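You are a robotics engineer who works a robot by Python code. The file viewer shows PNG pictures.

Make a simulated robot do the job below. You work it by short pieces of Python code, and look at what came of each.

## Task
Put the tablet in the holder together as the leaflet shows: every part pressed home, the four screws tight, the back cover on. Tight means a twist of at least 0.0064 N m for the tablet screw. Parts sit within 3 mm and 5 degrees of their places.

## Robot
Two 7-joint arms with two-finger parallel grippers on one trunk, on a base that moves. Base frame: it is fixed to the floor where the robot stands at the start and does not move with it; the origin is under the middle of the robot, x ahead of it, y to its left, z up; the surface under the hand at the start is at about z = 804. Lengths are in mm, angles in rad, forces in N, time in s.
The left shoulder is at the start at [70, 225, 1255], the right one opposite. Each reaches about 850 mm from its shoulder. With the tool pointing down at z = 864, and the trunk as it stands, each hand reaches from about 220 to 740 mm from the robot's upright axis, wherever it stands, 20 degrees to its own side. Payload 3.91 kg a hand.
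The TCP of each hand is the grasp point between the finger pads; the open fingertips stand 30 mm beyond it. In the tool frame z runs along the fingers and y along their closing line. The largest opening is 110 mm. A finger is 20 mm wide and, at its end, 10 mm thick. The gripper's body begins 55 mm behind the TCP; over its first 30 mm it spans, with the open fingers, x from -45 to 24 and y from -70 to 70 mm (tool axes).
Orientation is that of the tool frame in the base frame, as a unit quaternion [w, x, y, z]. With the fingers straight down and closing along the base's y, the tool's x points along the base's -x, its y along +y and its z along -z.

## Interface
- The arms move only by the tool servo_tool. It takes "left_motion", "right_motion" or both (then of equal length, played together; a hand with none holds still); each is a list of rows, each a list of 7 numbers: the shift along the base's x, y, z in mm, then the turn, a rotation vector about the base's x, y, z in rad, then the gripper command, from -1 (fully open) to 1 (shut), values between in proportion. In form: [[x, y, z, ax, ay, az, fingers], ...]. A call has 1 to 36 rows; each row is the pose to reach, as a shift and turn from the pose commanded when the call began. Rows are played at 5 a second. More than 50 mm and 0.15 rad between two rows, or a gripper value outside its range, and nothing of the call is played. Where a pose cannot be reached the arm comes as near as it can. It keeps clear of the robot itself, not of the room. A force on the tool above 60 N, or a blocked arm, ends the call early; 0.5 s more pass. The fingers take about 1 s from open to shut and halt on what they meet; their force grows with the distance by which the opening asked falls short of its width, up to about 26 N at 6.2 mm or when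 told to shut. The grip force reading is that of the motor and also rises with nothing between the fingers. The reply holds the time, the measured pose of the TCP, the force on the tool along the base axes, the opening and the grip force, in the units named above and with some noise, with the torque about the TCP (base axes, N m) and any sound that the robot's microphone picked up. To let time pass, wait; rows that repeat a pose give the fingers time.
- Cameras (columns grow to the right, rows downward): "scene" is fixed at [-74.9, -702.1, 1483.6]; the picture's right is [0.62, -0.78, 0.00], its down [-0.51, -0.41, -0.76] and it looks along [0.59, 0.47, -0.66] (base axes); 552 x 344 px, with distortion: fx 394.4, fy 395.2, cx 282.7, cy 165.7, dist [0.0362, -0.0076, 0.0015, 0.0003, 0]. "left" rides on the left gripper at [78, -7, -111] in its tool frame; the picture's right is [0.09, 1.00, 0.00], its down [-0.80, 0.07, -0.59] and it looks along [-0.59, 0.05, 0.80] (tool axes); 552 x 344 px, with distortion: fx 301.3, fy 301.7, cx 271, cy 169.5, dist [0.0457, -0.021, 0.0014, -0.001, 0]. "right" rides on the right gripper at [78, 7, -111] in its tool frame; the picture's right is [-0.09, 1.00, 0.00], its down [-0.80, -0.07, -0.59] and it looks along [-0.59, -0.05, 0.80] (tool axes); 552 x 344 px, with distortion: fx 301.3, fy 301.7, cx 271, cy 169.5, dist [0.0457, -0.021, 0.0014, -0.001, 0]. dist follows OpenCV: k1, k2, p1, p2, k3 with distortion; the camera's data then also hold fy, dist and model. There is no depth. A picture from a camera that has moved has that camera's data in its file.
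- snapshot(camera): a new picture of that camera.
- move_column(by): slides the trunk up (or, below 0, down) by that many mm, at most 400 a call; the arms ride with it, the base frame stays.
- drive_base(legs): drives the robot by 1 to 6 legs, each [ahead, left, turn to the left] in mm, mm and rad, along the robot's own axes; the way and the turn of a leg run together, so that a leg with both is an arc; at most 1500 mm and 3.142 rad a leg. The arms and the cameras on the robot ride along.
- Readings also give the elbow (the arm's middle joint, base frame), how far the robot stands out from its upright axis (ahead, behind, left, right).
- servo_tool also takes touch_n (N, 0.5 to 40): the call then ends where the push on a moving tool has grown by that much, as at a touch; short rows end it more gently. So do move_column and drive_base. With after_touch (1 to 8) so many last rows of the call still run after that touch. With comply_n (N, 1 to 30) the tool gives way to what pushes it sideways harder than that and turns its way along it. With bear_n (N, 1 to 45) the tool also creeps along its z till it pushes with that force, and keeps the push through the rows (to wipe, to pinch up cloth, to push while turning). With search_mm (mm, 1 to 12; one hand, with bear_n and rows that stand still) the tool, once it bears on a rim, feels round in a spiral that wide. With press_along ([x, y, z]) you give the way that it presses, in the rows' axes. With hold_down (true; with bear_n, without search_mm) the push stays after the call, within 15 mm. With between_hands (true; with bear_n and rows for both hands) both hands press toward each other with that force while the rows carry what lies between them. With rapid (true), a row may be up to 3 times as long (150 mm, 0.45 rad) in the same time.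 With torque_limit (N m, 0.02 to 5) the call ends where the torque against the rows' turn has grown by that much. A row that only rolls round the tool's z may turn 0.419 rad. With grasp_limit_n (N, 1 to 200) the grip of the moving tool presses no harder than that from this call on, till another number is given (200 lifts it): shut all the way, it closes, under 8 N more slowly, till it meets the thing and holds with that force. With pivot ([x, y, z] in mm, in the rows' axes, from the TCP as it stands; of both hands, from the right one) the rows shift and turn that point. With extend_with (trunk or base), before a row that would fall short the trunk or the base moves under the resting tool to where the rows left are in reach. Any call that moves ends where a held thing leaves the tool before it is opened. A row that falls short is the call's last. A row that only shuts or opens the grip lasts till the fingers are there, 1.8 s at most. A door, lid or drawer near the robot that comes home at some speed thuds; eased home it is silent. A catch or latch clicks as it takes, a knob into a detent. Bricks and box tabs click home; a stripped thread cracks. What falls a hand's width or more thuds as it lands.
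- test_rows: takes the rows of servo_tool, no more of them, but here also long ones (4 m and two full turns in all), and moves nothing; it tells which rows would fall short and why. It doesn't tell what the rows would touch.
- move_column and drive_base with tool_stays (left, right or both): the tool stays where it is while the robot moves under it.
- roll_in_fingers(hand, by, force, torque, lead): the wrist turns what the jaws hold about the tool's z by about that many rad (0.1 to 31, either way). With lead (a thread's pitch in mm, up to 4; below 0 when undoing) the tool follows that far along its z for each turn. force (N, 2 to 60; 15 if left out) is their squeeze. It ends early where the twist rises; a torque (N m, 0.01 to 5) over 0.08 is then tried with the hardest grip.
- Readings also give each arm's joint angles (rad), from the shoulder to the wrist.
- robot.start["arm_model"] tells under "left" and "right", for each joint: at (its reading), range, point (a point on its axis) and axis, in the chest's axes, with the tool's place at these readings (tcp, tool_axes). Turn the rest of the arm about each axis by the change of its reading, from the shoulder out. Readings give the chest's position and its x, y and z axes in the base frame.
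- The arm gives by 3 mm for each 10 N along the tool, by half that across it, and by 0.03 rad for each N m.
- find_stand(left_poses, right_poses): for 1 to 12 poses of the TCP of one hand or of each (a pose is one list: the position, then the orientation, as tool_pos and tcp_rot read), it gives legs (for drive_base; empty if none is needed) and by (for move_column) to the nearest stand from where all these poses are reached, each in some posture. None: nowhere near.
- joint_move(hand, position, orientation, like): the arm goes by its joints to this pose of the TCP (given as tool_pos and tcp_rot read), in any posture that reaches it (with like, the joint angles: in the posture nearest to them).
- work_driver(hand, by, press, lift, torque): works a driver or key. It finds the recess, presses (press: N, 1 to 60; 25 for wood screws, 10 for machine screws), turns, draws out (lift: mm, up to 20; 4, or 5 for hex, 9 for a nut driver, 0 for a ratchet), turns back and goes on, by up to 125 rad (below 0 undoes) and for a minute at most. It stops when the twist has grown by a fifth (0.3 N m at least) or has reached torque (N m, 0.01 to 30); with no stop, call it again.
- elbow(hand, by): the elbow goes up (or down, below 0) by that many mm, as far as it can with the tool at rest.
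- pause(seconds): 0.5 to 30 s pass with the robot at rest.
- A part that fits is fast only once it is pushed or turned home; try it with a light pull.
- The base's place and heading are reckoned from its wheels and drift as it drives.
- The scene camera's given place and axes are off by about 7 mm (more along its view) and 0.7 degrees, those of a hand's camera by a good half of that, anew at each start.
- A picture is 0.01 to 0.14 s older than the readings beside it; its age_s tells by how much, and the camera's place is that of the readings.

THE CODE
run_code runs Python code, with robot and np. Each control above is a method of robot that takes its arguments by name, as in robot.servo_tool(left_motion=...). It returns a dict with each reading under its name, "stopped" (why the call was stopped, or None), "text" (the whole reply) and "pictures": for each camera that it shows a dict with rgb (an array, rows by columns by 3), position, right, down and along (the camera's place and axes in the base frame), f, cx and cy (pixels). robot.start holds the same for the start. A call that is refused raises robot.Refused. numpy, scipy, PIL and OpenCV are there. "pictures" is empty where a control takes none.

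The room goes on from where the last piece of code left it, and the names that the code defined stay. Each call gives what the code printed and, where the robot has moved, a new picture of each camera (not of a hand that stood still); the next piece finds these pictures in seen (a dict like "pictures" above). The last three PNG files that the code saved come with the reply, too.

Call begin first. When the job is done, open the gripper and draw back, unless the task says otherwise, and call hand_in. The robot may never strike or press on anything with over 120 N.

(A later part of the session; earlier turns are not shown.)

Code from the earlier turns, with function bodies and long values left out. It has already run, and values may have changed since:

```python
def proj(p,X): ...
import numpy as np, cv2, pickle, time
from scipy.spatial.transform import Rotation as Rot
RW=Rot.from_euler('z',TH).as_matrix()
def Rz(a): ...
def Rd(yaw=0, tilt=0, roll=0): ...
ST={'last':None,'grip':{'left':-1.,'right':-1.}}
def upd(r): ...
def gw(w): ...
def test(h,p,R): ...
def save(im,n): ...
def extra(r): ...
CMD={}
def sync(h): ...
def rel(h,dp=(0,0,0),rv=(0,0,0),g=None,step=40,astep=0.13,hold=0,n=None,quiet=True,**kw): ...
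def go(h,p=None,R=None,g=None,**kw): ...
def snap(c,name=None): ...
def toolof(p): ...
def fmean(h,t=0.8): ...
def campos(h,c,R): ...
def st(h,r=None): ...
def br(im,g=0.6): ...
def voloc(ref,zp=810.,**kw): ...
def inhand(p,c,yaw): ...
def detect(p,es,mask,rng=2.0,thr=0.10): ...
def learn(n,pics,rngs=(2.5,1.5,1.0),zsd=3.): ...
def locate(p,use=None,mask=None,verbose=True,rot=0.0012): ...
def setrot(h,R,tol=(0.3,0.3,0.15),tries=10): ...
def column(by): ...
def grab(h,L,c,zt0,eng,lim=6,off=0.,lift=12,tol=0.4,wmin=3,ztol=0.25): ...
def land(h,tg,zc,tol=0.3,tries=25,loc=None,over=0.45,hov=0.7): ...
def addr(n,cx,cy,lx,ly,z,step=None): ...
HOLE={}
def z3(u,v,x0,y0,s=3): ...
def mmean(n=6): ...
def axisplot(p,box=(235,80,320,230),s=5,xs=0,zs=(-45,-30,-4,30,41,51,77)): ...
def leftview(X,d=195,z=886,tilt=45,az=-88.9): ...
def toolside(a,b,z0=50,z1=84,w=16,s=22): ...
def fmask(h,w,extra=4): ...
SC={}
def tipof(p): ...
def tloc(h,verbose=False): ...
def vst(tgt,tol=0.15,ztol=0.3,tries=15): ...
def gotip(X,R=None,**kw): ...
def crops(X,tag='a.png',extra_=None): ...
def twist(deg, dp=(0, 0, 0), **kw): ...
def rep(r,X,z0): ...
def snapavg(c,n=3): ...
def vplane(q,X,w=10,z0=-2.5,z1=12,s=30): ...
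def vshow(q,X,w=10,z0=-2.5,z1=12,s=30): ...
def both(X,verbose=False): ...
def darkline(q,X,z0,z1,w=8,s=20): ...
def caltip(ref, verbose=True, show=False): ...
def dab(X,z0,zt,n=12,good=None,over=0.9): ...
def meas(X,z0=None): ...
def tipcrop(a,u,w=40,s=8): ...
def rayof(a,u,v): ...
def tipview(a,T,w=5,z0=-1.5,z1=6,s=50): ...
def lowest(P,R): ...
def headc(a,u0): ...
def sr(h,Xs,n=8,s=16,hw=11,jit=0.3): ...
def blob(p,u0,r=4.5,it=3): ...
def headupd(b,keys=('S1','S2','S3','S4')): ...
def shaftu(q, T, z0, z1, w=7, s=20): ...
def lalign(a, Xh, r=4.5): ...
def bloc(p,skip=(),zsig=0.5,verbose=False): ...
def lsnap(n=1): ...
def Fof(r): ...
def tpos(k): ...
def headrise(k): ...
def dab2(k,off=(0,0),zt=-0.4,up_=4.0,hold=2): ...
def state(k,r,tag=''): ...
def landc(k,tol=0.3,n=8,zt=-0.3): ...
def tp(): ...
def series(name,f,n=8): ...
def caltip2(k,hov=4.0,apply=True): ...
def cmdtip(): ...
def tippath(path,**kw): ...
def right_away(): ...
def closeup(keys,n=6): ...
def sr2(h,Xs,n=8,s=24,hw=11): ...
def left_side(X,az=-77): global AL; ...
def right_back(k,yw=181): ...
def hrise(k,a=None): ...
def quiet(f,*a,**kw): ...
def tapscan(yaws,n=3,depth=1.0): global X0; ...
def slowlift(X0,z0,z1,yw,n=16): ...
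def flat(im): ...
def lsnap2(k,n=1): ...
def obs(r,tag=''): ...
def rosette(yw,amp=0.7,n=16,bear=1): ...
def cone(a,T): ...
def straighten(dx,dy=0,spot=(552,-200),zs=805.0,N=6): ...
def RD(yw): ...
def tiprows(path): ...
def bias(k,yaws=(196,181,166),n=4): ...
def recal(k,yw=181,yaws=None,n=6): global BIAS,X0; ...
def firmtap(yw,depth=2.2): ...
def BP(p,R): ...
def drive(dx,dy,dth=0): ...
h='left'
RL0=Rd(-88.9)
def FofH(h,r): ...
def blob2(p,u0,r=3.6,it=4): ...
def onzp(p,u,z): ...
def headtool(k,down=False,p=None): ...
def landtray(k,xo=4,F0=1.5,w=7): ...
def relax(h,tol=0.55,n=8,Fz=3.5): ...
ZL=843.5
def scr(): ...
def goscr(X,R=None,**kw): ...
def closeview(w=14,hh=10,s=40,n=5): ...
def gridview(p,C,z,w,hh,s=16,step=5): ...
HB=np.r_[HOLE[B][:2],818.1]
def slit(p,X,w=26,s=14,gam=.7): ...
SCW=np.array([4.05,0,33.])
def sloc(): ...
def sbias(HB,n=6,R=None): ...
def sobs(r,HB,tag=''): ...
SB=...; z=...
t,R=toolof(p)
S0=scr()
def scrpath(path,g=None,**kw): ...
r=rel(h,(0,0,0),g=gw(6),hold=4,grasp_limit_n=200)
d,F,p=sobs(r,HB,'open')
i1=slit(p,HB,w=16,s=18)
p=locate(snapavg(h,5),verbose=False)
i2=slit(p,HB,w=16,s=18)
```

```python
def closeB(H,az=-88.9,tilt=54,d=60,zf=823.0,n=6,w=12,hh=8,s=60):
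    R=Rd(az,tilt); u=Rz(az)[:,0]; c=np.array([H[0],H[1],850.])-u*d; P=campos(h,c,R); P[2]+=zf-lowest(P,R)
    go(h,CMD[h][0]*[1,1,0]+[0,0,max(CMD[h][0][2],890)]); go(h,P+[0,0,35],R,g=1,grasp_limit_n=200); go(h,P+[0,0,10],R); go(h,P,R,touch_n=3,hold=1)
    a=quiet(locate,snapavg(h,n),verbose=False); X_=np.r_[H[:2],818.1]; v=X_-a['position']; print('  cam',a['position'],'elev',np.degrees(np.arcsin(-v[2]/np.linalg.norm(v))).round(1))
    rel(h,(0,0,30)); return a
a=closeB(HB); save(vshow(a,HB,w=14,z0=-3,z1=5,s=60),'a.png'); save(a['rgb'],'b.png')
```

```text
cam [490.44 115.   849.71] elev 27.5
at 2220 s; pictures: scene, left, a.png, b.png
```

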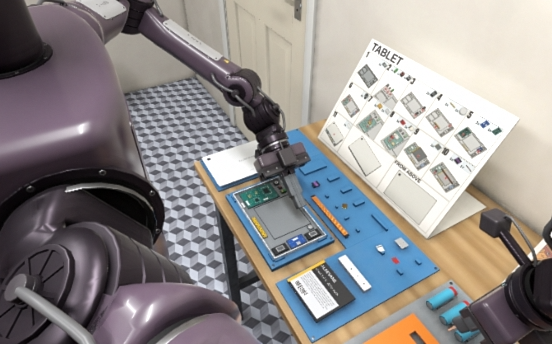

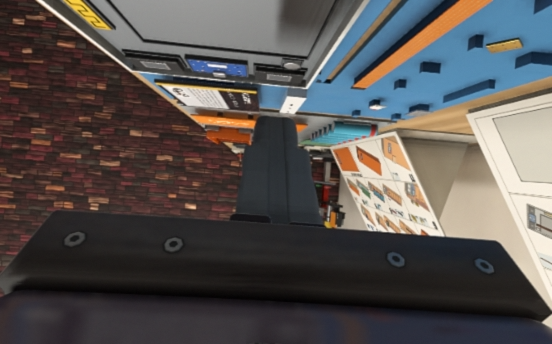

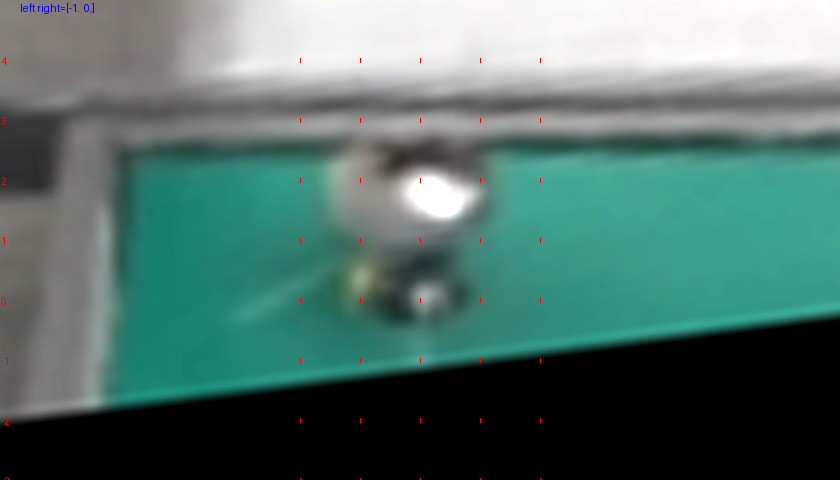

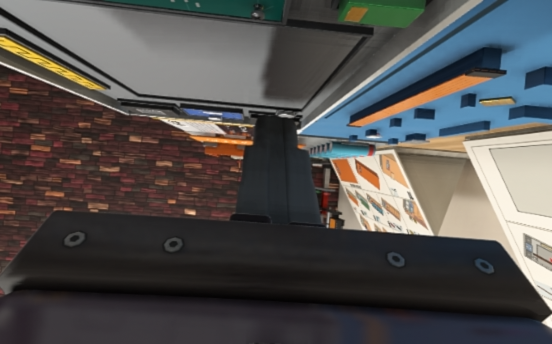

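```python
def pickscrew(k,xo=4,lim=9):
    global ZL
    go(h,CMD[h][0]*[1,1,0]+[0,0,max(CMD[h][0][2],885)],step=30)
    go(h,(SC[k][0]-1.0,SC[k][1]-xo+1,880),RL0,g=gw(7),grasp_limit_n=200); go(h,(SC[k][0]-1.0,SC[k][1]-xo+1,848),RL0,hold=1); setrot(h,RL0,tol=(0.25,0.25,1))
    ZL=843.5
    q=landtray(k,xo=xo,F0=3)
    r=rel(h,(0,0,0),g=1,hold=6,grasp_limit_n=lim); st(h)
    ref=snapavg(h,3); L=voloc(ref,806.); t0=toolof(ref)[0]
    for i in range(12):
        F=fmean(h,1.0); p,t=quiet(L,h); r=ST['last']; print('  ',i,'d',t-t0,'F',F,'w',r['left_grip_width'],'gf',r['left_grip_force'])
        if r['left_grip_width']<0.8: return None
        if t[2]-t0[2]>3.4: break
        rel(h,(F[0]*0.1,F[1]*0.1,0.6),hold=1)
    rel(h,(0,0,25),n=6,hold=1); st(h); return q
k='S3'; q=pickscrew(k); print(q)
```

```text
rot err [-0.04  0.07  0.11] tries 0
  landed [4.09 0.22] [-0.18  0.33  2.68] 842.6
left t 2228.0 p [ 529.  -215.5  845.1] ypr [-88.9  -0.1   0.2] F [2.1 1.  2.3] M [-0.01 -0.03 -0.01] w 2.2 gf 9.1 q5,7 -1.161 1.41
   0 d [-0.01 -0.    0.  ] F [1.42 0.1  2.78] w 2.2 gf 9.4
   1 d [-0.   -0.01  0.  ] F [1.43 0.07 2.41] w 2.2 gf 9.9
   2 d [ 0.18 -0.59  0.19] F [-0.06  0.39 -0.13] w 2.2 gf 9.2
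   3 d [ 0.29 -0.59  0.21] F [-0.32  0.04 -0.03] w 2.2 gf 9.1
   4 d [0.2  0.14 1.45] F [-0.07  0.05  0.19] w 2.2 gf 9.7
   5 d [0.18 0.16 1.44] F [ 0.29 -0.02  0.05] w 2.2 gf 8.9
   6 d [ 0.39 -0.46  2.65] F [-0.03  0.1   0.02] w 2.2 gf 9.4
   7 d [-0.3   0.23  3.07] F [ 0.1  -0.09  0.31] w 2.2 gf 8.9
   8 d [ 0.02 -0.33  3.25] F [ 0.09 -0.13  0.03] w 2.2 gf 9.5
   9 d [ 0.16 -0.28  4.67] F [ 0.12  0.01 -0.12] w 2.2 gf 9.4
left t 2244.1 p [ 528.4 -215.4  873.6] ypr [-89.   -0.2   0.1] F [ 0.3  0.5 -0.5] M [-0.01 -0.04  0.01] w 2.2 gf 9.4 q5,7 -1.211 1.426
[ 4.09  0.22 29.6 ]
at 2244 s; pictures: scene, left
```

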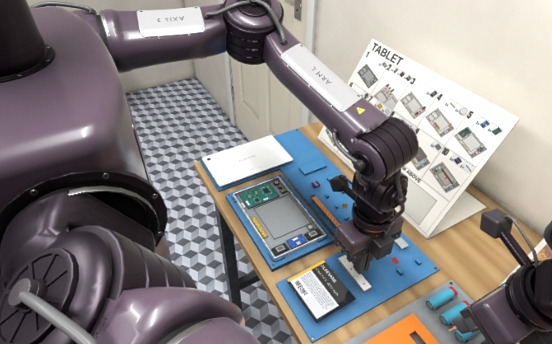

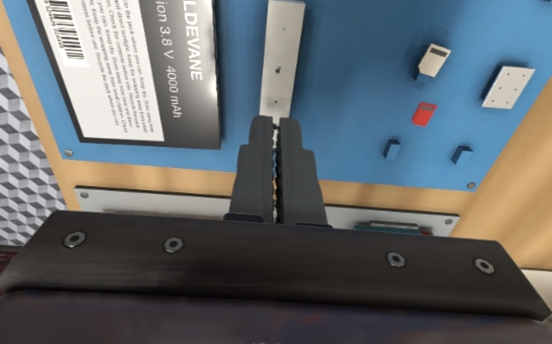

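```python
go(h,(520,-150,885),RL0,step=30); go(h,(490,0,862),RL0,hold=1,step=30); p=locate(snapavg(h,6),verbose=False); t,R=toolof(p); i1=slit(p,t+R@[4,0,29.6],w=12,s=22,gam=1)
B='B1'; HB=np.r_[HOLE[B][:2],818.1]
go(h,(489,77,860),RL0,hold=1); p=locate(snapavg(h,5),verbose=True); i2=slit(p,HB,w=12,s=22,gam=1)
goscr(HB+[0,0,6],RL0,hold=1); p=locate(snap(h),verbose=True)
save(np.hstack([i1,i2]),'a.png')
```

```text
locate nx,ny 79 31 med 0.048 e [ 0.56 -0.5  -0.87] [ 0.01 -0.03  0.06] tcp [489.99  76.48 861.83] vs cmd [ 0.99 -0.52  1.83]
  locate nx,ny 62 23 med 0.052 e [ 1.14 -0.48 -0.11] [-0.   -0.02  0.03] tcp [490.32  90.27 858.48] vs cmd [1.05 0.16 1.38]
at 2249 s; pictures: scene, left, a.png
```

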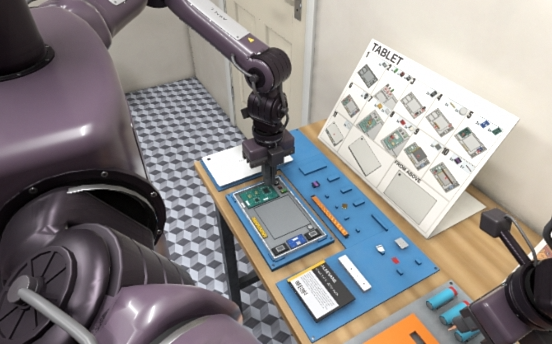

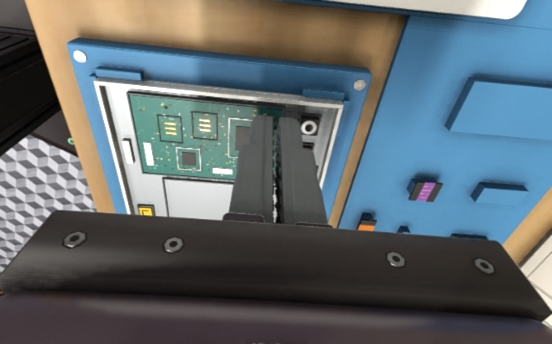

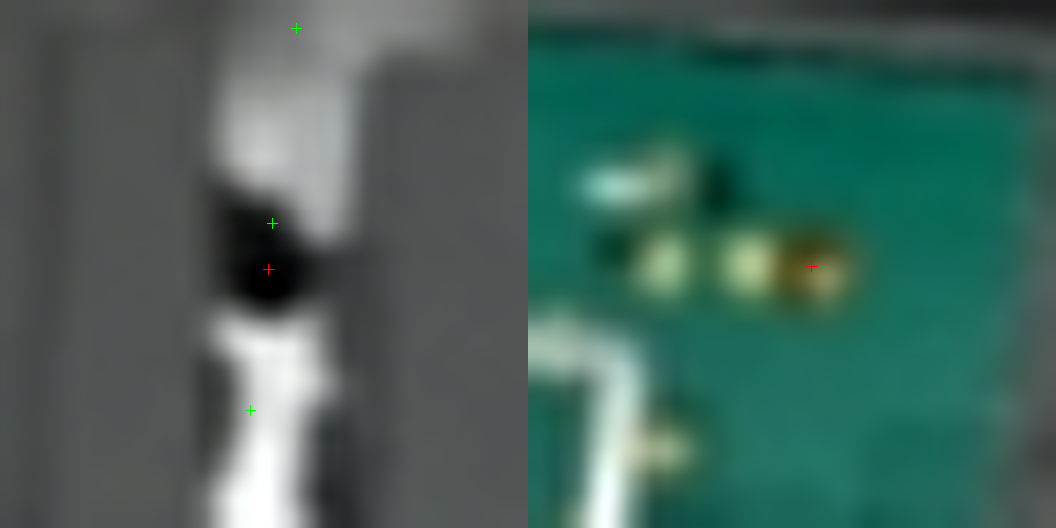

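```python
def placescrew(HB,R,zmin=-2.6,Fmax=1.5):
    goscr(HB+[0,0,6],R,hold=1); SB=sbias(HB)
    goscr(HB-SB+[0,0,1.2],hold=1); z=0.0
    for i in range(10):
        z=max(z-0.65,zmin); r=goscr(HB-SB+[0,0,z],n=2,hold=3); d,F,p=sobs(r,HB,'z %.1f'%z)
        if r[h+'_grip_width']<1: return False
        SB=SB+np.r_[0.25*d[:2],0]
        if F[2]>1.0 and d[2]>-0.5: goscr(HB-SB+[0,0,1.2],hold=1); z=0.0; continue
        if F[2]>Fmax or z<=zmin: return True
    return False
SCW=np.array([3.65,0,33.]); print(placescrew(HB,RL0)); print(fmean(h,1))
```

```text
bias [0.18 0.3  1.01] [0.45 0.32 0.17]
  z -0.7 d -0.28  0.22 -0.54 r 0.35 F [ 0.1 -0.1 -0.1] w 2.2 9.1
  z -1.3 d -0.07  0.28 -1.17 r 0.29 F [0.1 0.2 0.7] w 2.2 9.4
  z -2.0 d -0.03 -0.08 -1.87 r 0.09 F [-0.2  0.6  1.6] w 2.0 9.3
True
[-1.16  2.17  3.51]
at 2258 s; pictures: scene, left
```

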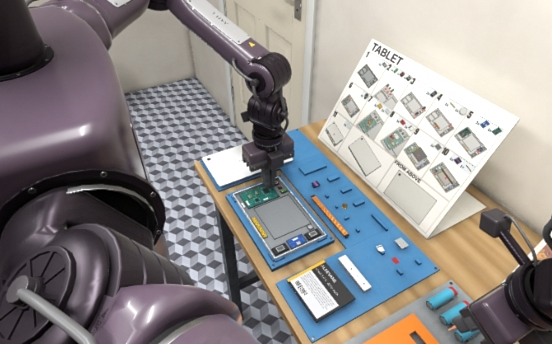

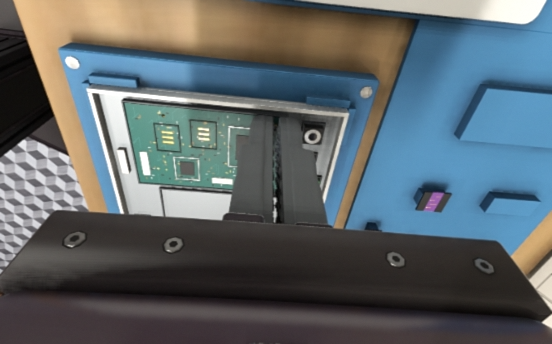

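```python
r=rel(h,(0,0,0),g=gw(5.5),hold=4,grasp_limit_n=200); extra(r); d,F,p=sobs(r,HB,'open')
rel(h,(0,0,8),n=2); go(h,(489,74,862),RL0,hold=1); p=locate(snapavg(h,5),verbose=False); i2=slit(p,HB,w=16,s=18,gam=1)
a=closeB(HB,d=63); save(vshow(a,HB,w=14,z0=-3,z1=5,s=60),'b.png'); save(i2,'a.png')
```

```text
open d -0.30 -0.52 -1.89 r 0.59 F [-0.3  0.2  0.2] w 6.1 0.5
  cam [487.35 157.39 849.04] elev 26.1
at 2266 s; pictures: scene, left, b.png, a.png
```

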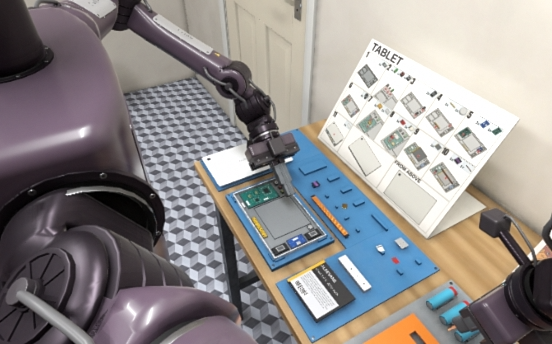

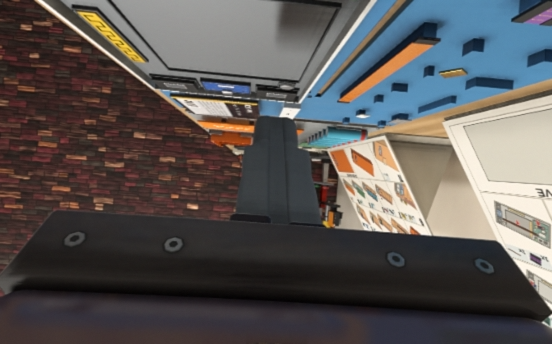

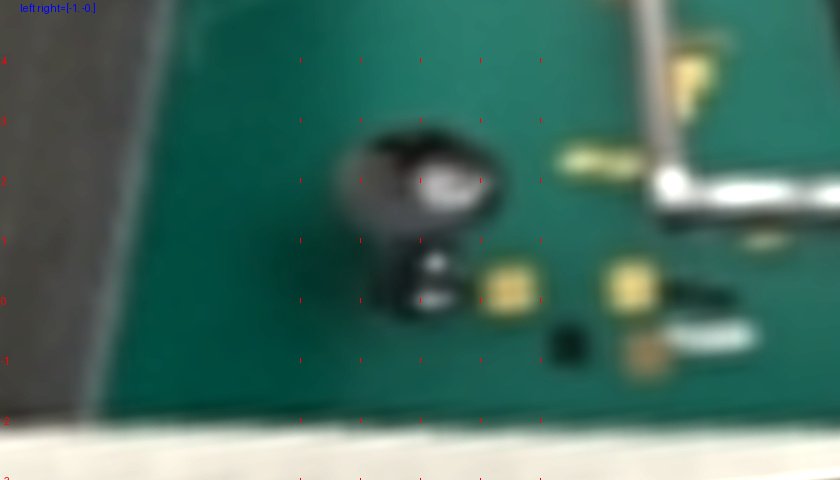

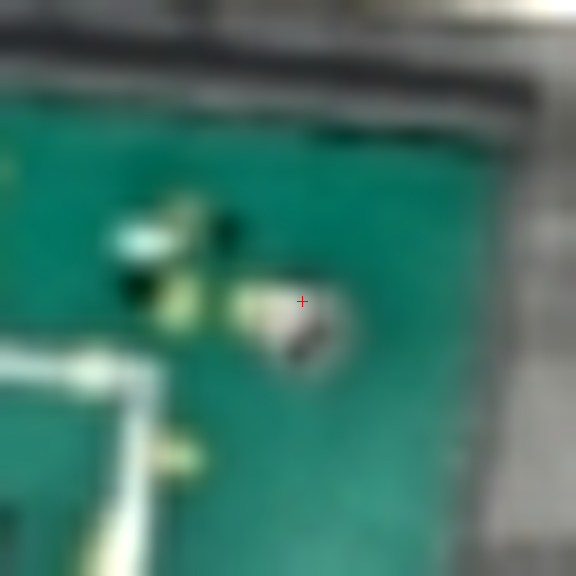

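```python
k='S4'; q=pickscrew(k,xo=-6.5); print(q)
if q is not None:
    go(h,(520,-150,885),RL0,step=30); go(h,(490,0,862),RL0,hold=1,step=30); p=locate(snapavg(h,6),verbose=False); t,R=toolof(p); save(slit(p,t+R@[-6.5,0,29.6],w=12,s=22,gam=1),'a.png')
```

```text
rot err [ 0.05 -0.06  0.15] tries 0
  landed [-6.45  0.09] [-1.11 -0.25  1.93] 842.6
   >> stopped in row 4 (left hand): the held thing left the tool; the commanded pose is now the measured one
left t 2274.7 p [ 531.1 -224.3  845.1] ypr [-89.   -0.3  -0.2] F [-0.4  0.7  0.6] M [-0.02  0.01  0.01] w 0.0 gf 14.8 q5,7 -1.155 1.401
left t 2274.7 p [ 531.1 -224.3  845.1] ypr [-89.   -0.3  -0.2] F [-0.4  0.7  0.6] M [-0.02  0.01  0.01] w 0.0 gf 14.8 q5,7 -1.155 1.401
   0 d [-0.32 -0.25  0.12] F [0.18 0.01 0.18] w 0.0 gf 15.0
None
at 2276 s; pictures: scene, left
```

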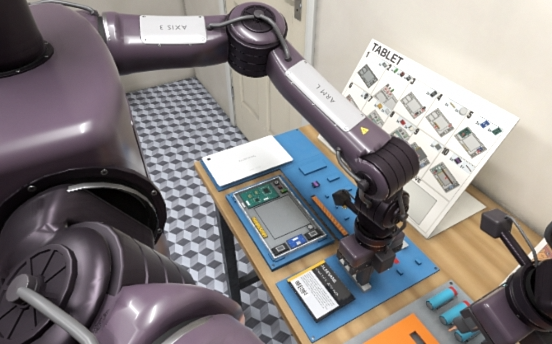

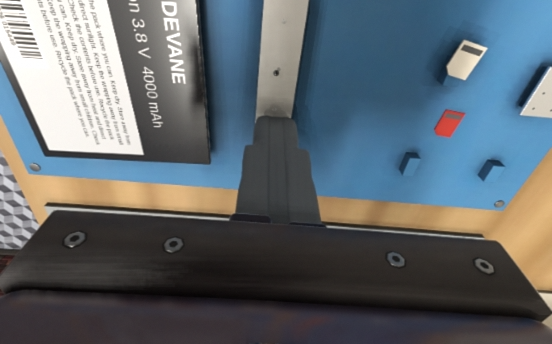

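```python
rel(h,(0,0,8),n=2); rel(h,(0,-20,10),g=gw(7),grasp_limit_n=200,hold=3); p=snapavg(h,4); save(slit(p,SC[k],w=16,s=18,gam=1),'b.png')
u,m=blob2(p,proj(p,SC[k])); print(onzp(p,u,814.5),m)
def pickscrew(k,xo=4,lim=9,F0=4.5):
    global ZL
    go(h,CMD[h][0]*[1,1,0]+[0,0,max(CMD[h][0][2],870)],step=30)
    go(h,(SC[k][0]-1.0,SC[k][1]-xo+1,870),RL0,g=gw(7),grasp_limit_n=200); go(h,(SC[k][0]-1.0,SC[k][1]-xo+1,848),RL0,hold=1); setrot(h,RL0,tol=(0.25,0.25,1))
    ZL=843.5
    q=landtray(k,xo=xo,F0=F0)
    r=rel(h,(0,0,0),g=1,hold=6,grasp_limit_n=lim); st(h)
    ref=snapavg(h,3); L=voloc(ref,806.); t0=toolof(ref)[0]
    for i in range(14):
        F=fmean(h,1.0); p,t=quiet(L,h); r=ST['last']; print('  ',i,'d',t-t0,'F',F,'w',r['left_grip_width'],'gf',r['left_grip_force'])
        if r['left_grip_width']<0.8: return None
        if t[2]-t0[2]>3.4: break
        rel(h,(F[0]*0.1,F[1]*0.1,0.6),hold=1)
    rel(h,(0,0,25),n=6,hold=1); st(h); return q
if m>2.5: q=pickscrew(k,xo=-6.0); print(q)
if m>2.5 and q is not None:
    go(h,(520,-150,885),RL0,step=30); go(h,(490,0,862),RL0,hold=1,step=30); p=locate(snapavg(h,6),verbose=False); t,R=toolof(p); save(slit(p,t+R@[-6,0,29.6],w=12,s=22,gam=1),'a.png')
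```

```text
[ 529.4 -232.5  814.5] 8.642157088865332
  rot err [0.14 0.15 0.24] tries 2
  landed [-5.94  0.24] [-0.02 -0.79  3.89] 842.15
left t 2284.5 p [ 528.4 -226.3  843.4] ypr [-88.9  -0.1  -0.1] F [-0.5  0.1  7.5] M [-0.   -0.02  0.  ] w 2.0 gf 8.9 q5,7 -1.166 1.396
   0 d [ 0.01 -0.   -0.  ] F [-0.93 -0.62  7.23] w 2.0 gf 8.8
   1 d [0.   0.03 0.01] F [-0.06 -1.09  4.44] w 2.0 gf 9.0
   2 d [0.   0.05 0.  ] F [-0.04 -0.65  4.72] w 2.0 gf 9.1
   3 d [ 0.12 -0.15 -0.01] F [-0.68  1.09  2.96] w 2.0 gf 9.0
   4 d [-0.07 -0.25  0.14] F [ 1.24  0.35 -0.08] w 2.0 gf 8.8
   5 d [ 0.58 -0.01  0.27] F [-0.12  0.02  0.15] w 2.0 gf 8.5
   6 d [ 0.06 -0.09  1.54] F [-0.06  0.15  0.04] w 2.0 gf 9.4
   7 d [ 0.05 -0.11  1.54] F [ 0.29 -0.09  0.11] w 2.0 gf 8.6
   8 d [ 0.18 -0.14  3.03] F [-0.3  -0.16 -0.16] w 2.0 gf 9.0
   9 d [ 0.13 -0.17  3.  ] F [-0.1   0.1  -0.05] w 2.0 gf 9.1
   10 d [ 0.25 -0.14  3.39] F [ 0.    0.1  -0.05] w 2.0 gf 9.2
   11 d [ 0.22 -0.04  3.89] F [-0.1   0.02 -0.19] w 2.0 gf 9.4
left t 2304.0 p [ 530.3 -225.8  873.9] ypr [-88.9  -0.1  -0.1] F [-0.5 -0.4  0.6] M [-0.01 -0.03  0.03] w 2.0 gf 8.6 q5,7 -1.203 1.417
[-5.94  0.24 29.61]
at 2307 s; pictures: scene, left, b.png, a.png
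```

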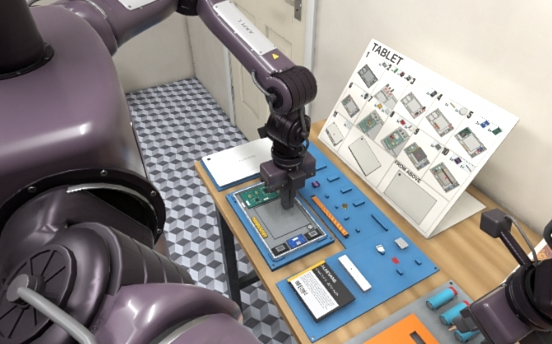

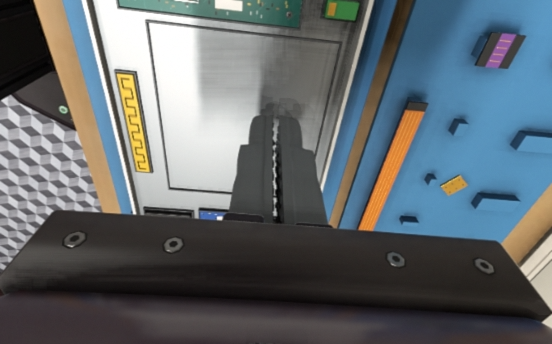

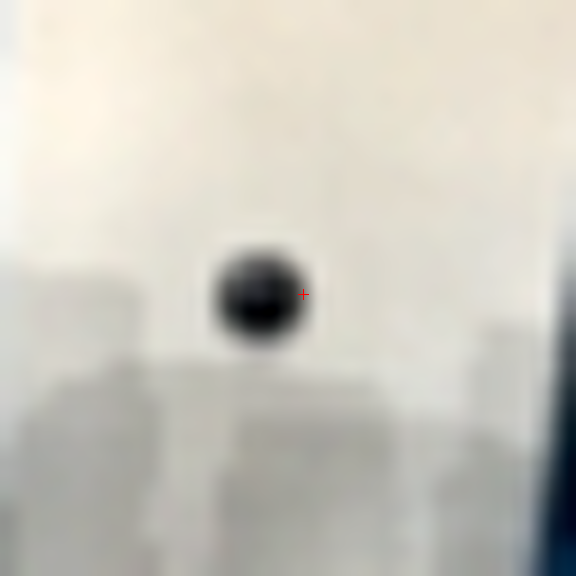

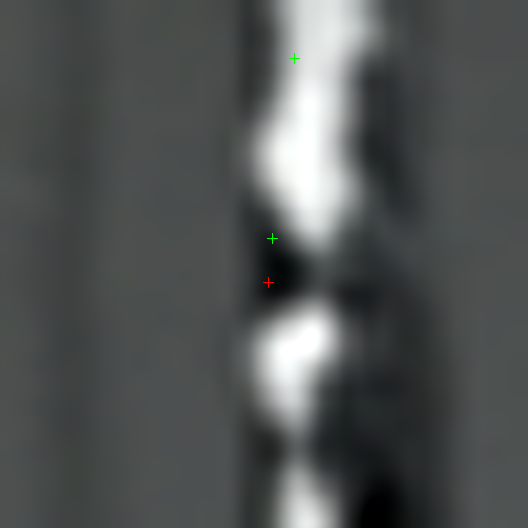

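```python
B='B4'; HB=np.r_[HOLE[B][:2],818.1]; SCW=np.array([-5.85,0,33.])
R4=Rot.from_rotvec([0,np.radians(-3.5),0]).as_matrix()@Rd(-132)
goscr(HB+[-8,-12,12],R4,hold=1,astep=0.08); p=locate(snapavg(h,5),verbose=True); setrot(h,R4,tol=(0.3,0.3,0.5))
goscr(HB+[-14,-16,12],R4,hold=1); p=locate(snapavg(h,5),verbose=True); save(slit(p,HB,w=12,s=22,gam=1),'a.png')
goscr(HB+[0,0,8],R4,hold=1); p=locate(snap(h),verbose=True)
```

```text
locate nx,ny 83 61 med 0.05 e [ 1.2   1.02 -0.24] [ 0.09  0.07 -0.04] tcp [472.37 -98.93 862.8 ] vs cmd [-0.39 -0.99 -0.48]
  rot err [0.13 0.19 0.01] tries 0
  locate nx,ny 79 58 med 0.055 e [0.74 0.21 0.7 ] [ 0.1   0.06 -0.03] tcp [ 466.45 -102.7   862.62] vs cmd [-0.3  -0.76 -0.66]
  locate nx,ny 86 56 med 0.044 e [ 0.21  0.49 -0.03] [0.05 0.09 0.05] tcp [480.13 -86.05 860.01] vs cmd [-0.63 -0.11  0.73]
at 2311 s; pictures: scene, left, a.png
```

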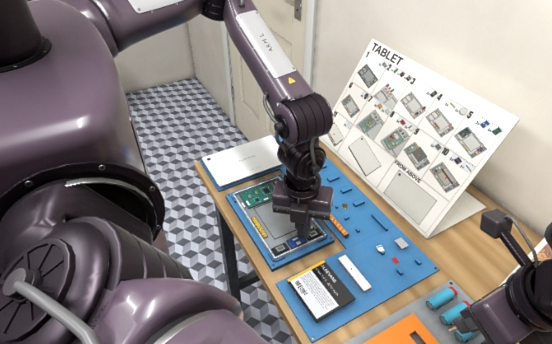

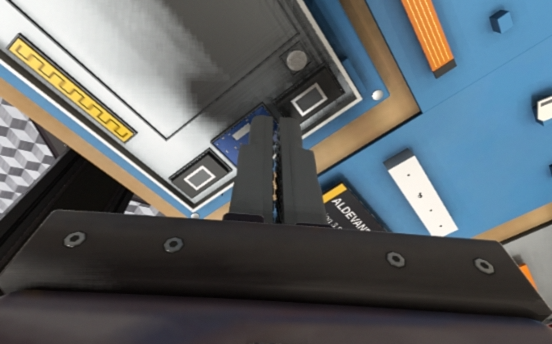

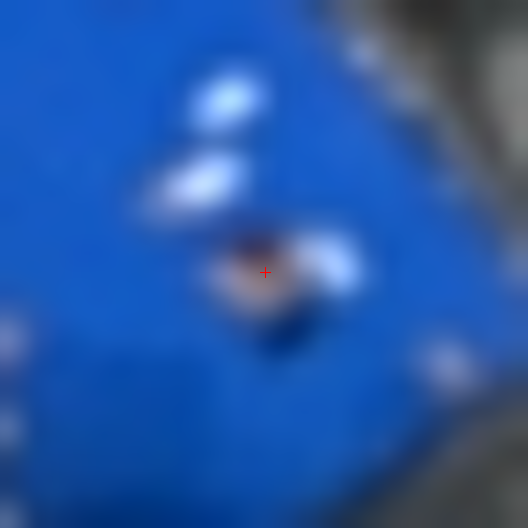

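```python
print(placescrew(HB,R4,zmin=-2.0,Fmax=1.2)); print(fmean(h,1)); r=ST['last']; d,F,p=sobs(r,HB,'now')
```

```text
bias [-0.1  -0.63 -0.11] [0.12 0.22 0.35]
   >> stopped in row 5 (left hand): the held thing left the tool; the commanded pose is now the measured one
left t 2316.5 p [479.6 -85.1 850.4] ypr [-132.    -2.3    2.8] F [0.7 0.4 1.4] M [ 0.01  0.   -0.03] w 0.0 gf 20.9 q5,7 -1.037 0.771
  z -0.7 d  0.10 -0.04 -0.64 r 0.10 F [-0.5  0.3  0.7] w 0.0 20.9
False
[-0.56  0.66  1.32]
  now d  0.13 -0.08 -0.64 r 0.15 F [-0.6  0.7  1.3] w 0.0 20.7
at 2317 s; pictures: scene, left
```

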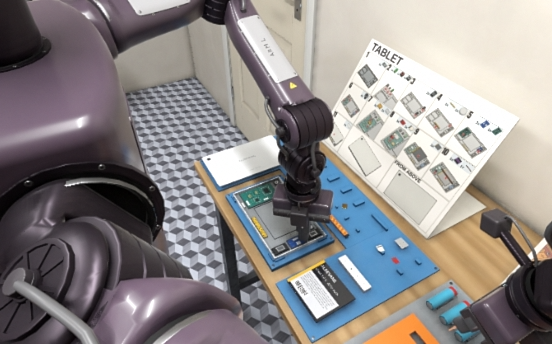

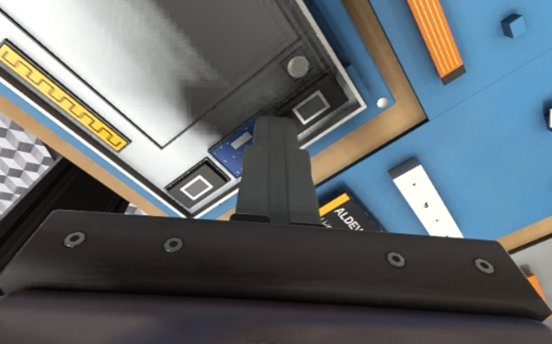

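```python
rel(h,(0,0,10),n=3); go(h,(479,-112,866),RL0,hold=1); p=locate(snapavg(h,5),verbose=False); save(gridview(p,(475,-85),818.1,44,56,s=14),'a.png'); save(slit(p,HB,w=16,s=18,gam=1),'b.png')
```

```text
at 2320 s; pictures: scene, left, a.png, b.png
```

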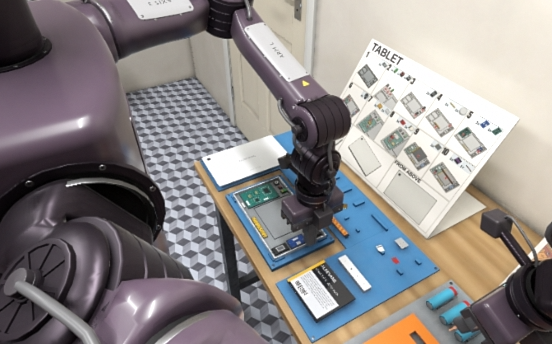

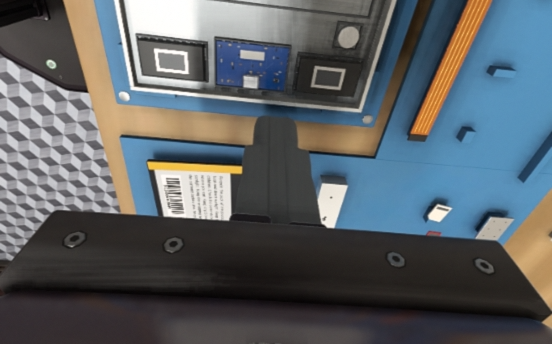

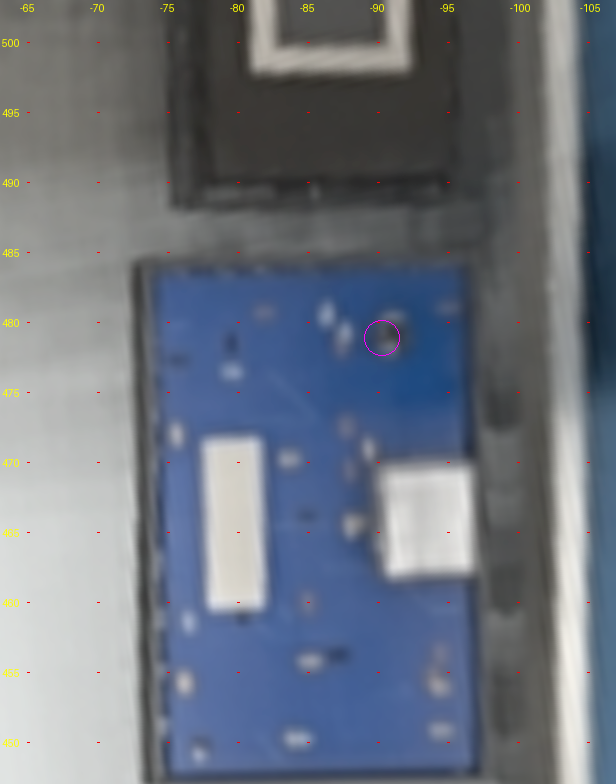

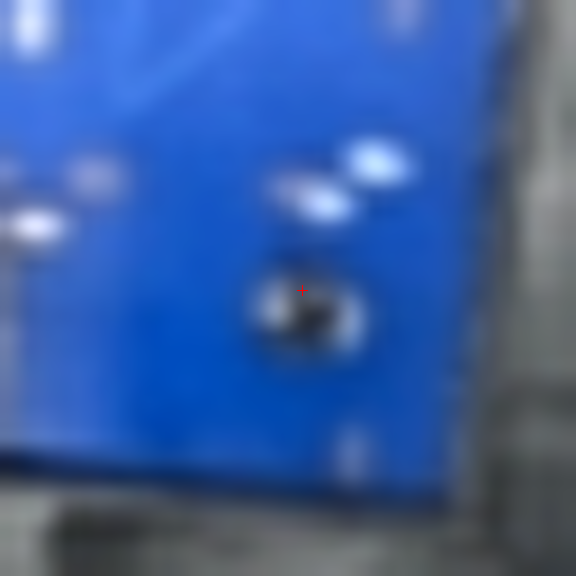

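```python
a=closeB(HB,d=63); save(vshow(a,HB,w=14,z0=-3,z1=5,s=50),'b.png')
k='S2'; go(h,CMD[h][0]+[0,0,25]); go(h,(528,-212,880),RL0,g=gw(7),grasp_limit_n=200);go(h,(528,-212,862),RL0,hold=1); p=locate(snapavg(h,5),verbose=True); save(slit(p,SC[k],w=14,s=20,gam=1),'a.png')
```

```text
cam [479.22 -25.99 850.17] elev 26.5
  locate nx,ny 18 0 med 0.084 e [ 1.82 -0.08 -0.97] [-0. -0. -0.] tcp [ 530.35 -212.48  861.69] vs cmd [ 2.35 -0.48 -0.31]
at 2329 s; pictures: scene, left, b.png, a.png
```

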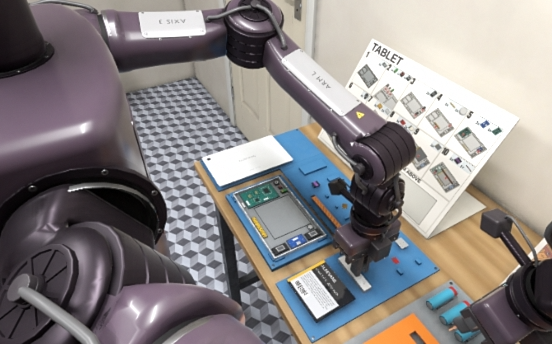

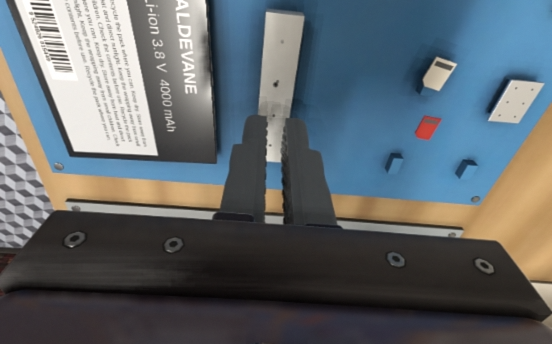

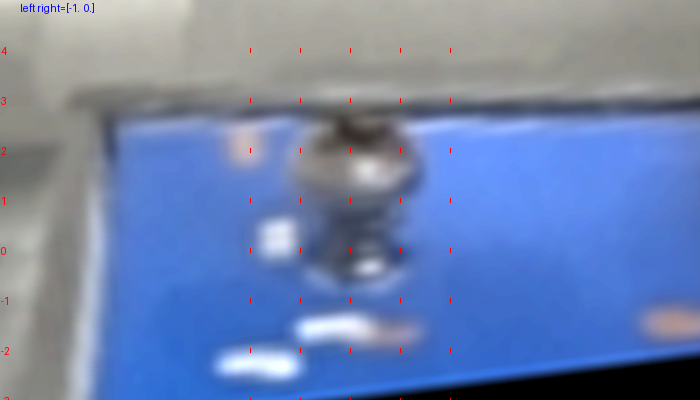

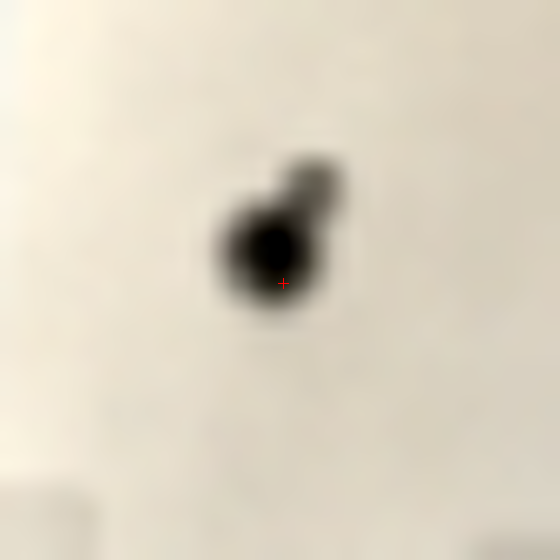

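```python
SC['S2'][:2]=[528.8,-193.9]
q=pickscrew(k,xo=4,lim=10); print(q)
```

```text
rot err [-0.05  0.09 -0.02] tries 0
  landed [ 3.92 -0.25] [0.21 0.43 3.96] 842.15
left t 2335.2 p [ 527.4 -196.9  843. ] ypr [-89.   -0.    0.2] F [-0.7  0.9  5.5] M [ 0.01  0.06 -0.07] w 1.6 gf 11.8 q5,7 -1.182 1.388
   0 d [ 0.02 -0.2  -0.01] F [-0.48  1.06  5.16] w 1.6 gf 10.8
   1 d [ 0.03 -0.38 -0.  ] F [-0.73  1.01  5.39] w 1.6 gf 10.8
   2 d [-0.03  0.11  0.01] F [ 0.73 -1.8   2.31] w 1.6 gf 10.9
   3 d [0.06 0.28 0.07] F [ 0.19 -0.18  1.37] w 1.6 gf 11.2
   4 d [-0.03  0.09  0.2 ] F [ 1.76  0.05 -0.51] w 1.6 gf 11.2
   >> stopped in row 2 (left hand): the held thing left the tool; the commanded pose is now the measured one
left t 2343.3 p [ 526.4 -197.7  845.7] ypr [-89.   -0.1   0.2] F [-0.  -0.2 -0.4] M [ 0.   -0.01  0.  ] w 0.0 gf 1.3 q5,7 -1.185 1.393
   5 d [-0.55 -0.92  1.33] F [0.24 0.02 0.09] w 0.0 gf 20.7
None
at 2344 s; pictures: scene, left
```

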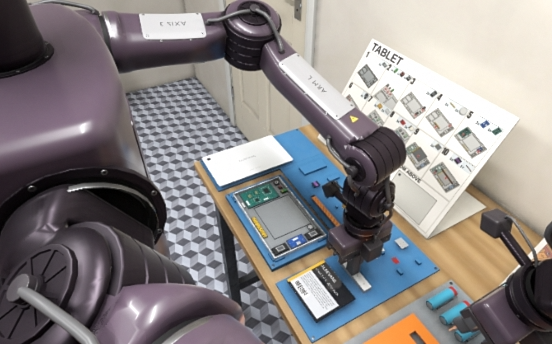

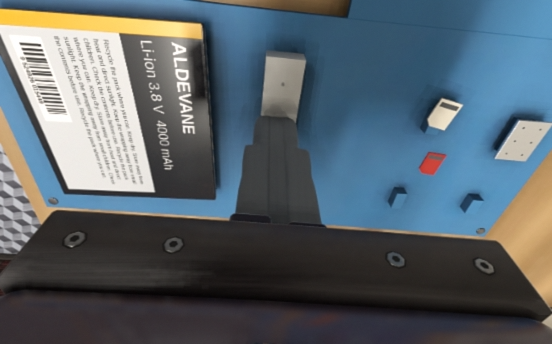

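```python
rel(h,(0,0,6),n=2); go(h,(528,-212,862),RL0,g=gw(7),grasp_limit_n=200,hold=3); p=snapavg(h,4); i0=slit(p,SC[k],w=10,s=20,gam=1)
go(h,(SC[k][0]-1.0,SC[k][1]-3,848),RL0,hold=1); ZL=843.5
q=landtray(k,xo=4,F0=3.5)
r=rel(h,(0,0,0),g=1,hold=6,grasp_limit_n=10); st(h)
ref=snapavg(h,3); L=voloc(ref,806.); t0=toolof(ref)[0]
for i in range(8):
    F=fmean(h,1.0); p,t=quiet(L,h); r=ST['last']; d=t-t0; print('  ',i,'d',d,'F',F,'w',r['left_grip_width'],'gf',r['left_grip_force'])
    if r['left_grip_width']<0.8 or d[1]>1.7 or abs(F[1])>9: break
    rel(h,(F[0]*0.1+(0.25 if d[1]>0.8 else 0),0.7,0.15*(F[2]-2)),hold=1)
save(i0,'a.png')
```

```text
landed [ 4.34 -0.6 ] [ 0.42 -0.55  3.99] 842.45
  landed [2.9  0.24] [-0.25  1.48  4.23] 842.45
  landed [ 4.69 -0.25] [-0.14 -0.98  3.95] 842.45
left t 2354.3 p [ 528.3 -197.3  843.8] ypr [-88.9  -0.    0.2] F [-0.3 -1.   5.2] M [0.   0.04 0.05] w 1.9 gf 11.0 q5,7 -1.189 1.381
   0 d [-0.01  0.   -0.01] F [ 0.2  -1.14  4.41] w 1.9 gf 11.2
   1 d [-0.01  0.01 -0.  ] F [ 0.07 -0.61  4.56] w 1.9 gf 11.3
   2 d [ 0.    0.39 -0.  ] F [ 0.19 -1.19  4.01] w 1.6 gf 10.6
   3 d [-0.08  1.7  -0.  ] F [ 0.64 -1.71  2.58] w 1.8 gf 11.5
at 2360 s; pictures: scene, a.png
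```

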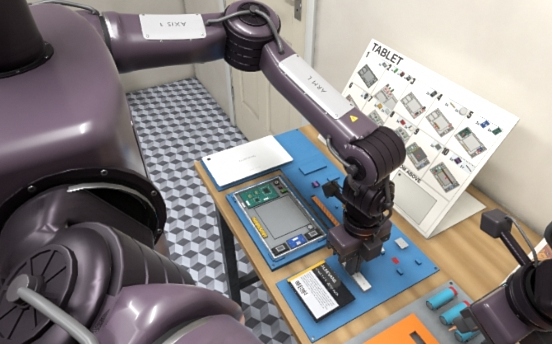

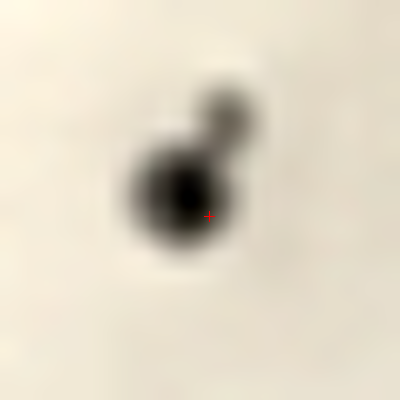

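```python
for i in range(4):
    e=np.array([0.95,2.1])-d[:2]
    if np.abs(e).max()<0.3: break
    rel(h,(e[0]*.8+F[0]*0.05,e[1]*.8,0.1*(F[2]-2)),hold=1)
    F=fmean(h,1.0); p,t=quiet(L,h); r=ST['last']; d=t-t0; print('  ',i,'d',d,'F',F,'w',r['left_grip_width'],'gf',r['left_grip_force'])
rel(h,(0,0,0),g=gw(7),grasp_limit_n=200,hold=4); rel(h,(0,0,6),n=2); go(h,(528,-212,862),RL0,hold=1); p=snapavg(h,4); save(slit(p,SC[k],w=10,s=20,gam=1),'a.png')
```

```text
0 d [-0.    1.87 -0.01] F [-1.21 -0.97  2.45] w 1.7 gf 11.3
   1 d [0.07 2.49 0.09] F [-2.17 -1.68  2.36] w 1.8 gf 10.9
   2 d [0.1  2.83 0.01] F [-3.16 -0.1   2.97] w 1.8 gf 10.7
   3 d [0.21 2.66 0.03] F [-5.38  0.86  3.83] w 1.8 gf 10.6
at 2370 s; pictures: scene, left, a.png
```

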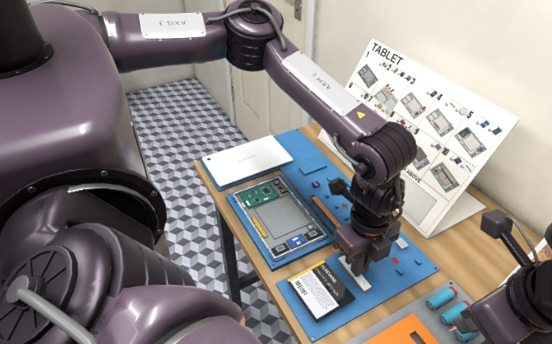

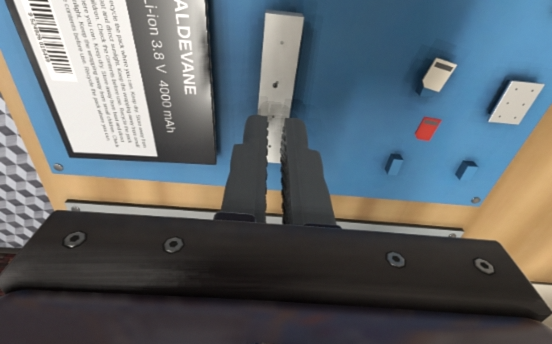

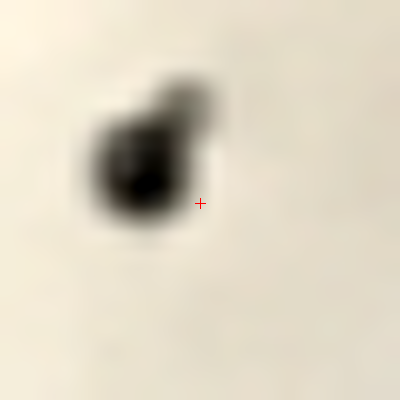

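```python
RL0_=RL0.copy(); RL0=Rd(-178.9)
SC['S2'][:2]=[527.6,-193.2]
go(h,(SC[k][0]-3,SC[k][1],862),RL0,hold=1); go(h,(SC[k][0]-3,SC[k][1],848),RL0,hold=1); setrot(h,RL0,tol=(0.25,0.25,1))
q,p,Xs=headtool(k); print(q,Xs); SC[k][:2]=Xs[:2]; save(slit(p,Xs,w=14,s=16,gam=1),'a.png')
```

```text
rot err [0.08 0.09 0.01] tries 3
[ 2.44  0.01 32.73] [ 528.66 -193.    814.55]
at 2375 s; pictures: scene, left, a.png
```

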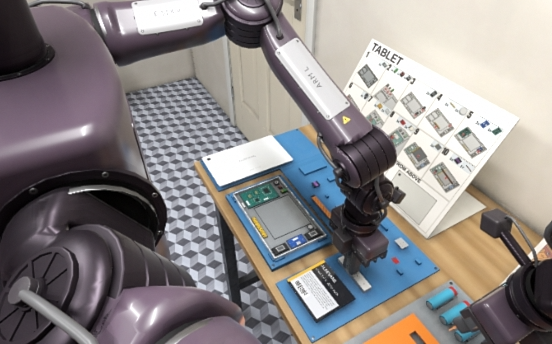

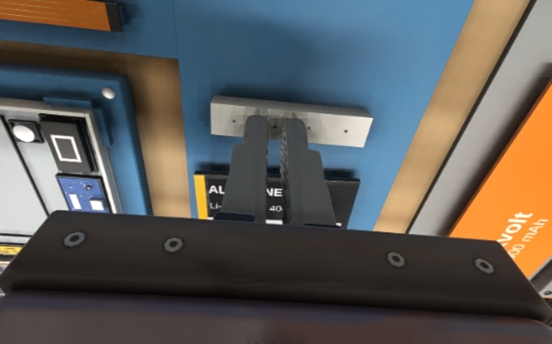

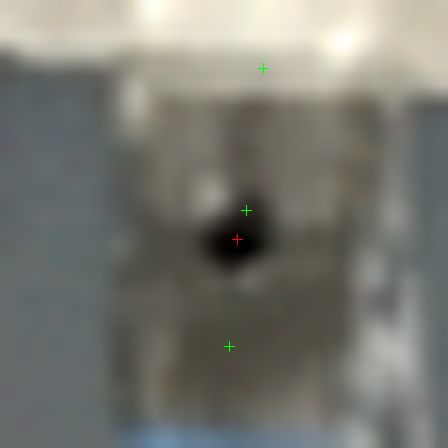

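```python
ZL=843.5; q=landtray(k,xo=2,F0=3.5)
r=rel(h,(0,0,0),g=1,hold=6,grasp_limit_n=9); st(h)
ref=snapavg(h,3); L=voloc(ref,806.); t0=toolof(ref)[0]
for i in range(8):
    F=fmean(h,1.0); p,t=quiet(L,h); r=ST['last']; d=t-t0; print('  ',i,'d',d,'F',F,'w',r['left_grip_width'],'gf',r['left_grip_force'])
    if r['left_grip_width']<0.8 or d[1]>1.5 or abs(F[1])>8: break
    rel(h,(F[0]*0.1,0.6,0.15*(F[2]-3)),hold=1)
```

```text
landed [ 2.39 -0.18] [-1.44 -0.06  3.63] 842.45
left t 2379.1 p [ 525.2 -193.4  844. ] ypr [-178.9   -0.     0. ] F [-1.1  0.2  3.4] M [ 0.03  0.   -0.01] w 1.6 gf 8.1 q5,7 -0.96 -0.017
   0 d [ 0.01 -0.03 -0.01] F [-0.94  0.33  4.84] w 1.7 gf 8.5
   1 d [-0.01 -0.08 -0.  ] F [-0.37 -0.85  4.11] w 1.7 gf 8.6
   2 d [ 0.06 -0.01 -0.05] F [-1.08 -2.37  4.18] w 1.6 gf 8.3
   3 d [-0.19  0.25  0.12] F [ 0.93 -3.7   1.35] w 1.6 gf 8.1
   4 d [-0.15  1.9   0.61] F [ 0.09 -3.21  5.14] w 0.2 gf 0.1
at 2386 s; pictures: scene, left
```

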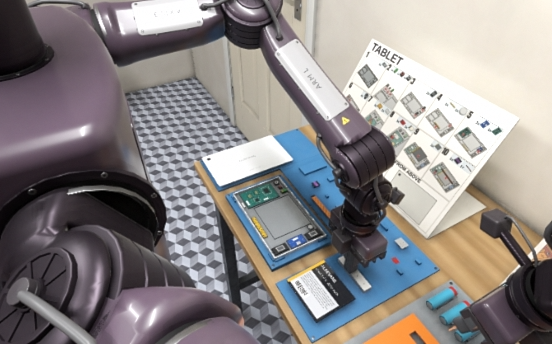

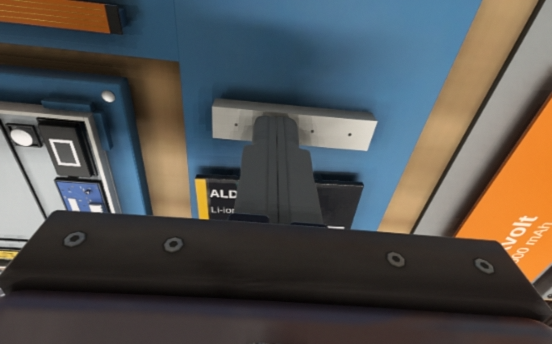

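```python
rel(h,(0,0,8),n=2); RL0=RL0_.copy()
def closeS(X,az,d=56,zf=816,tilt=53,n=6):
    R=Rd(az,tilt); u=Rz(az)[:,0]; c=np.array([X[0],X[1],850.])-u*d; P=campos(h,c,R); P[2]+=zf-lowest(P,R)
    tx=quiet(test,h,P,R)['text']
    if 'every' not in tx: print(tx); return None
    go(h,CMD[h][0]*[1,1,0]+[0,0,max(CMD[h][0][2],890)]); go(h,P+[0,0,45],R,g=1,grasp_limit_n=200); go(h,P+[0,0,10],R); go(h,P,R,touch_n=3,hold=1)
    a=snapavg(h,n); rel(h,(0,0,40)); u=(proj(a,X)).round().astype(int); print(u,a['position'])
    im=a['rgb'][max(u[1]-18,0):max(u[1]-18,0)+44,u[0]-28:u[0]+28][::-1,::-1]; return cv2.resize(br(im.copy(),.7),None,fx=11,fy=11,interpolation=cv2.INTER_CUBIC)
X2=np.array([529,-193.5,814.4]); o=[closeS(X2,-88.9,zf=815),closeS(X2,-135,zf=820)]
save(np.hstack([x for x in o if x is not None]),'a.png')
```

```text
>> stopped in row 2 (left hand): the held thing left the tool; the commanded pose is now the measured one
left t 2386.8 p [ 526.3 -191.3  844.1] ypr [-178.9    0.     0.4] F [ 0.7 -0.1  0.6] M [ 0.02 -0.01  0.  ] w 0.2 gf 0.0 q5,7 -0.958 -0.017
[272   8] [ 526.35 -138.45  844.3 ]
[270 -16] [ 567.96 -153.93  848.71]
at 2398 s; pictures: scene, left, a.png
```

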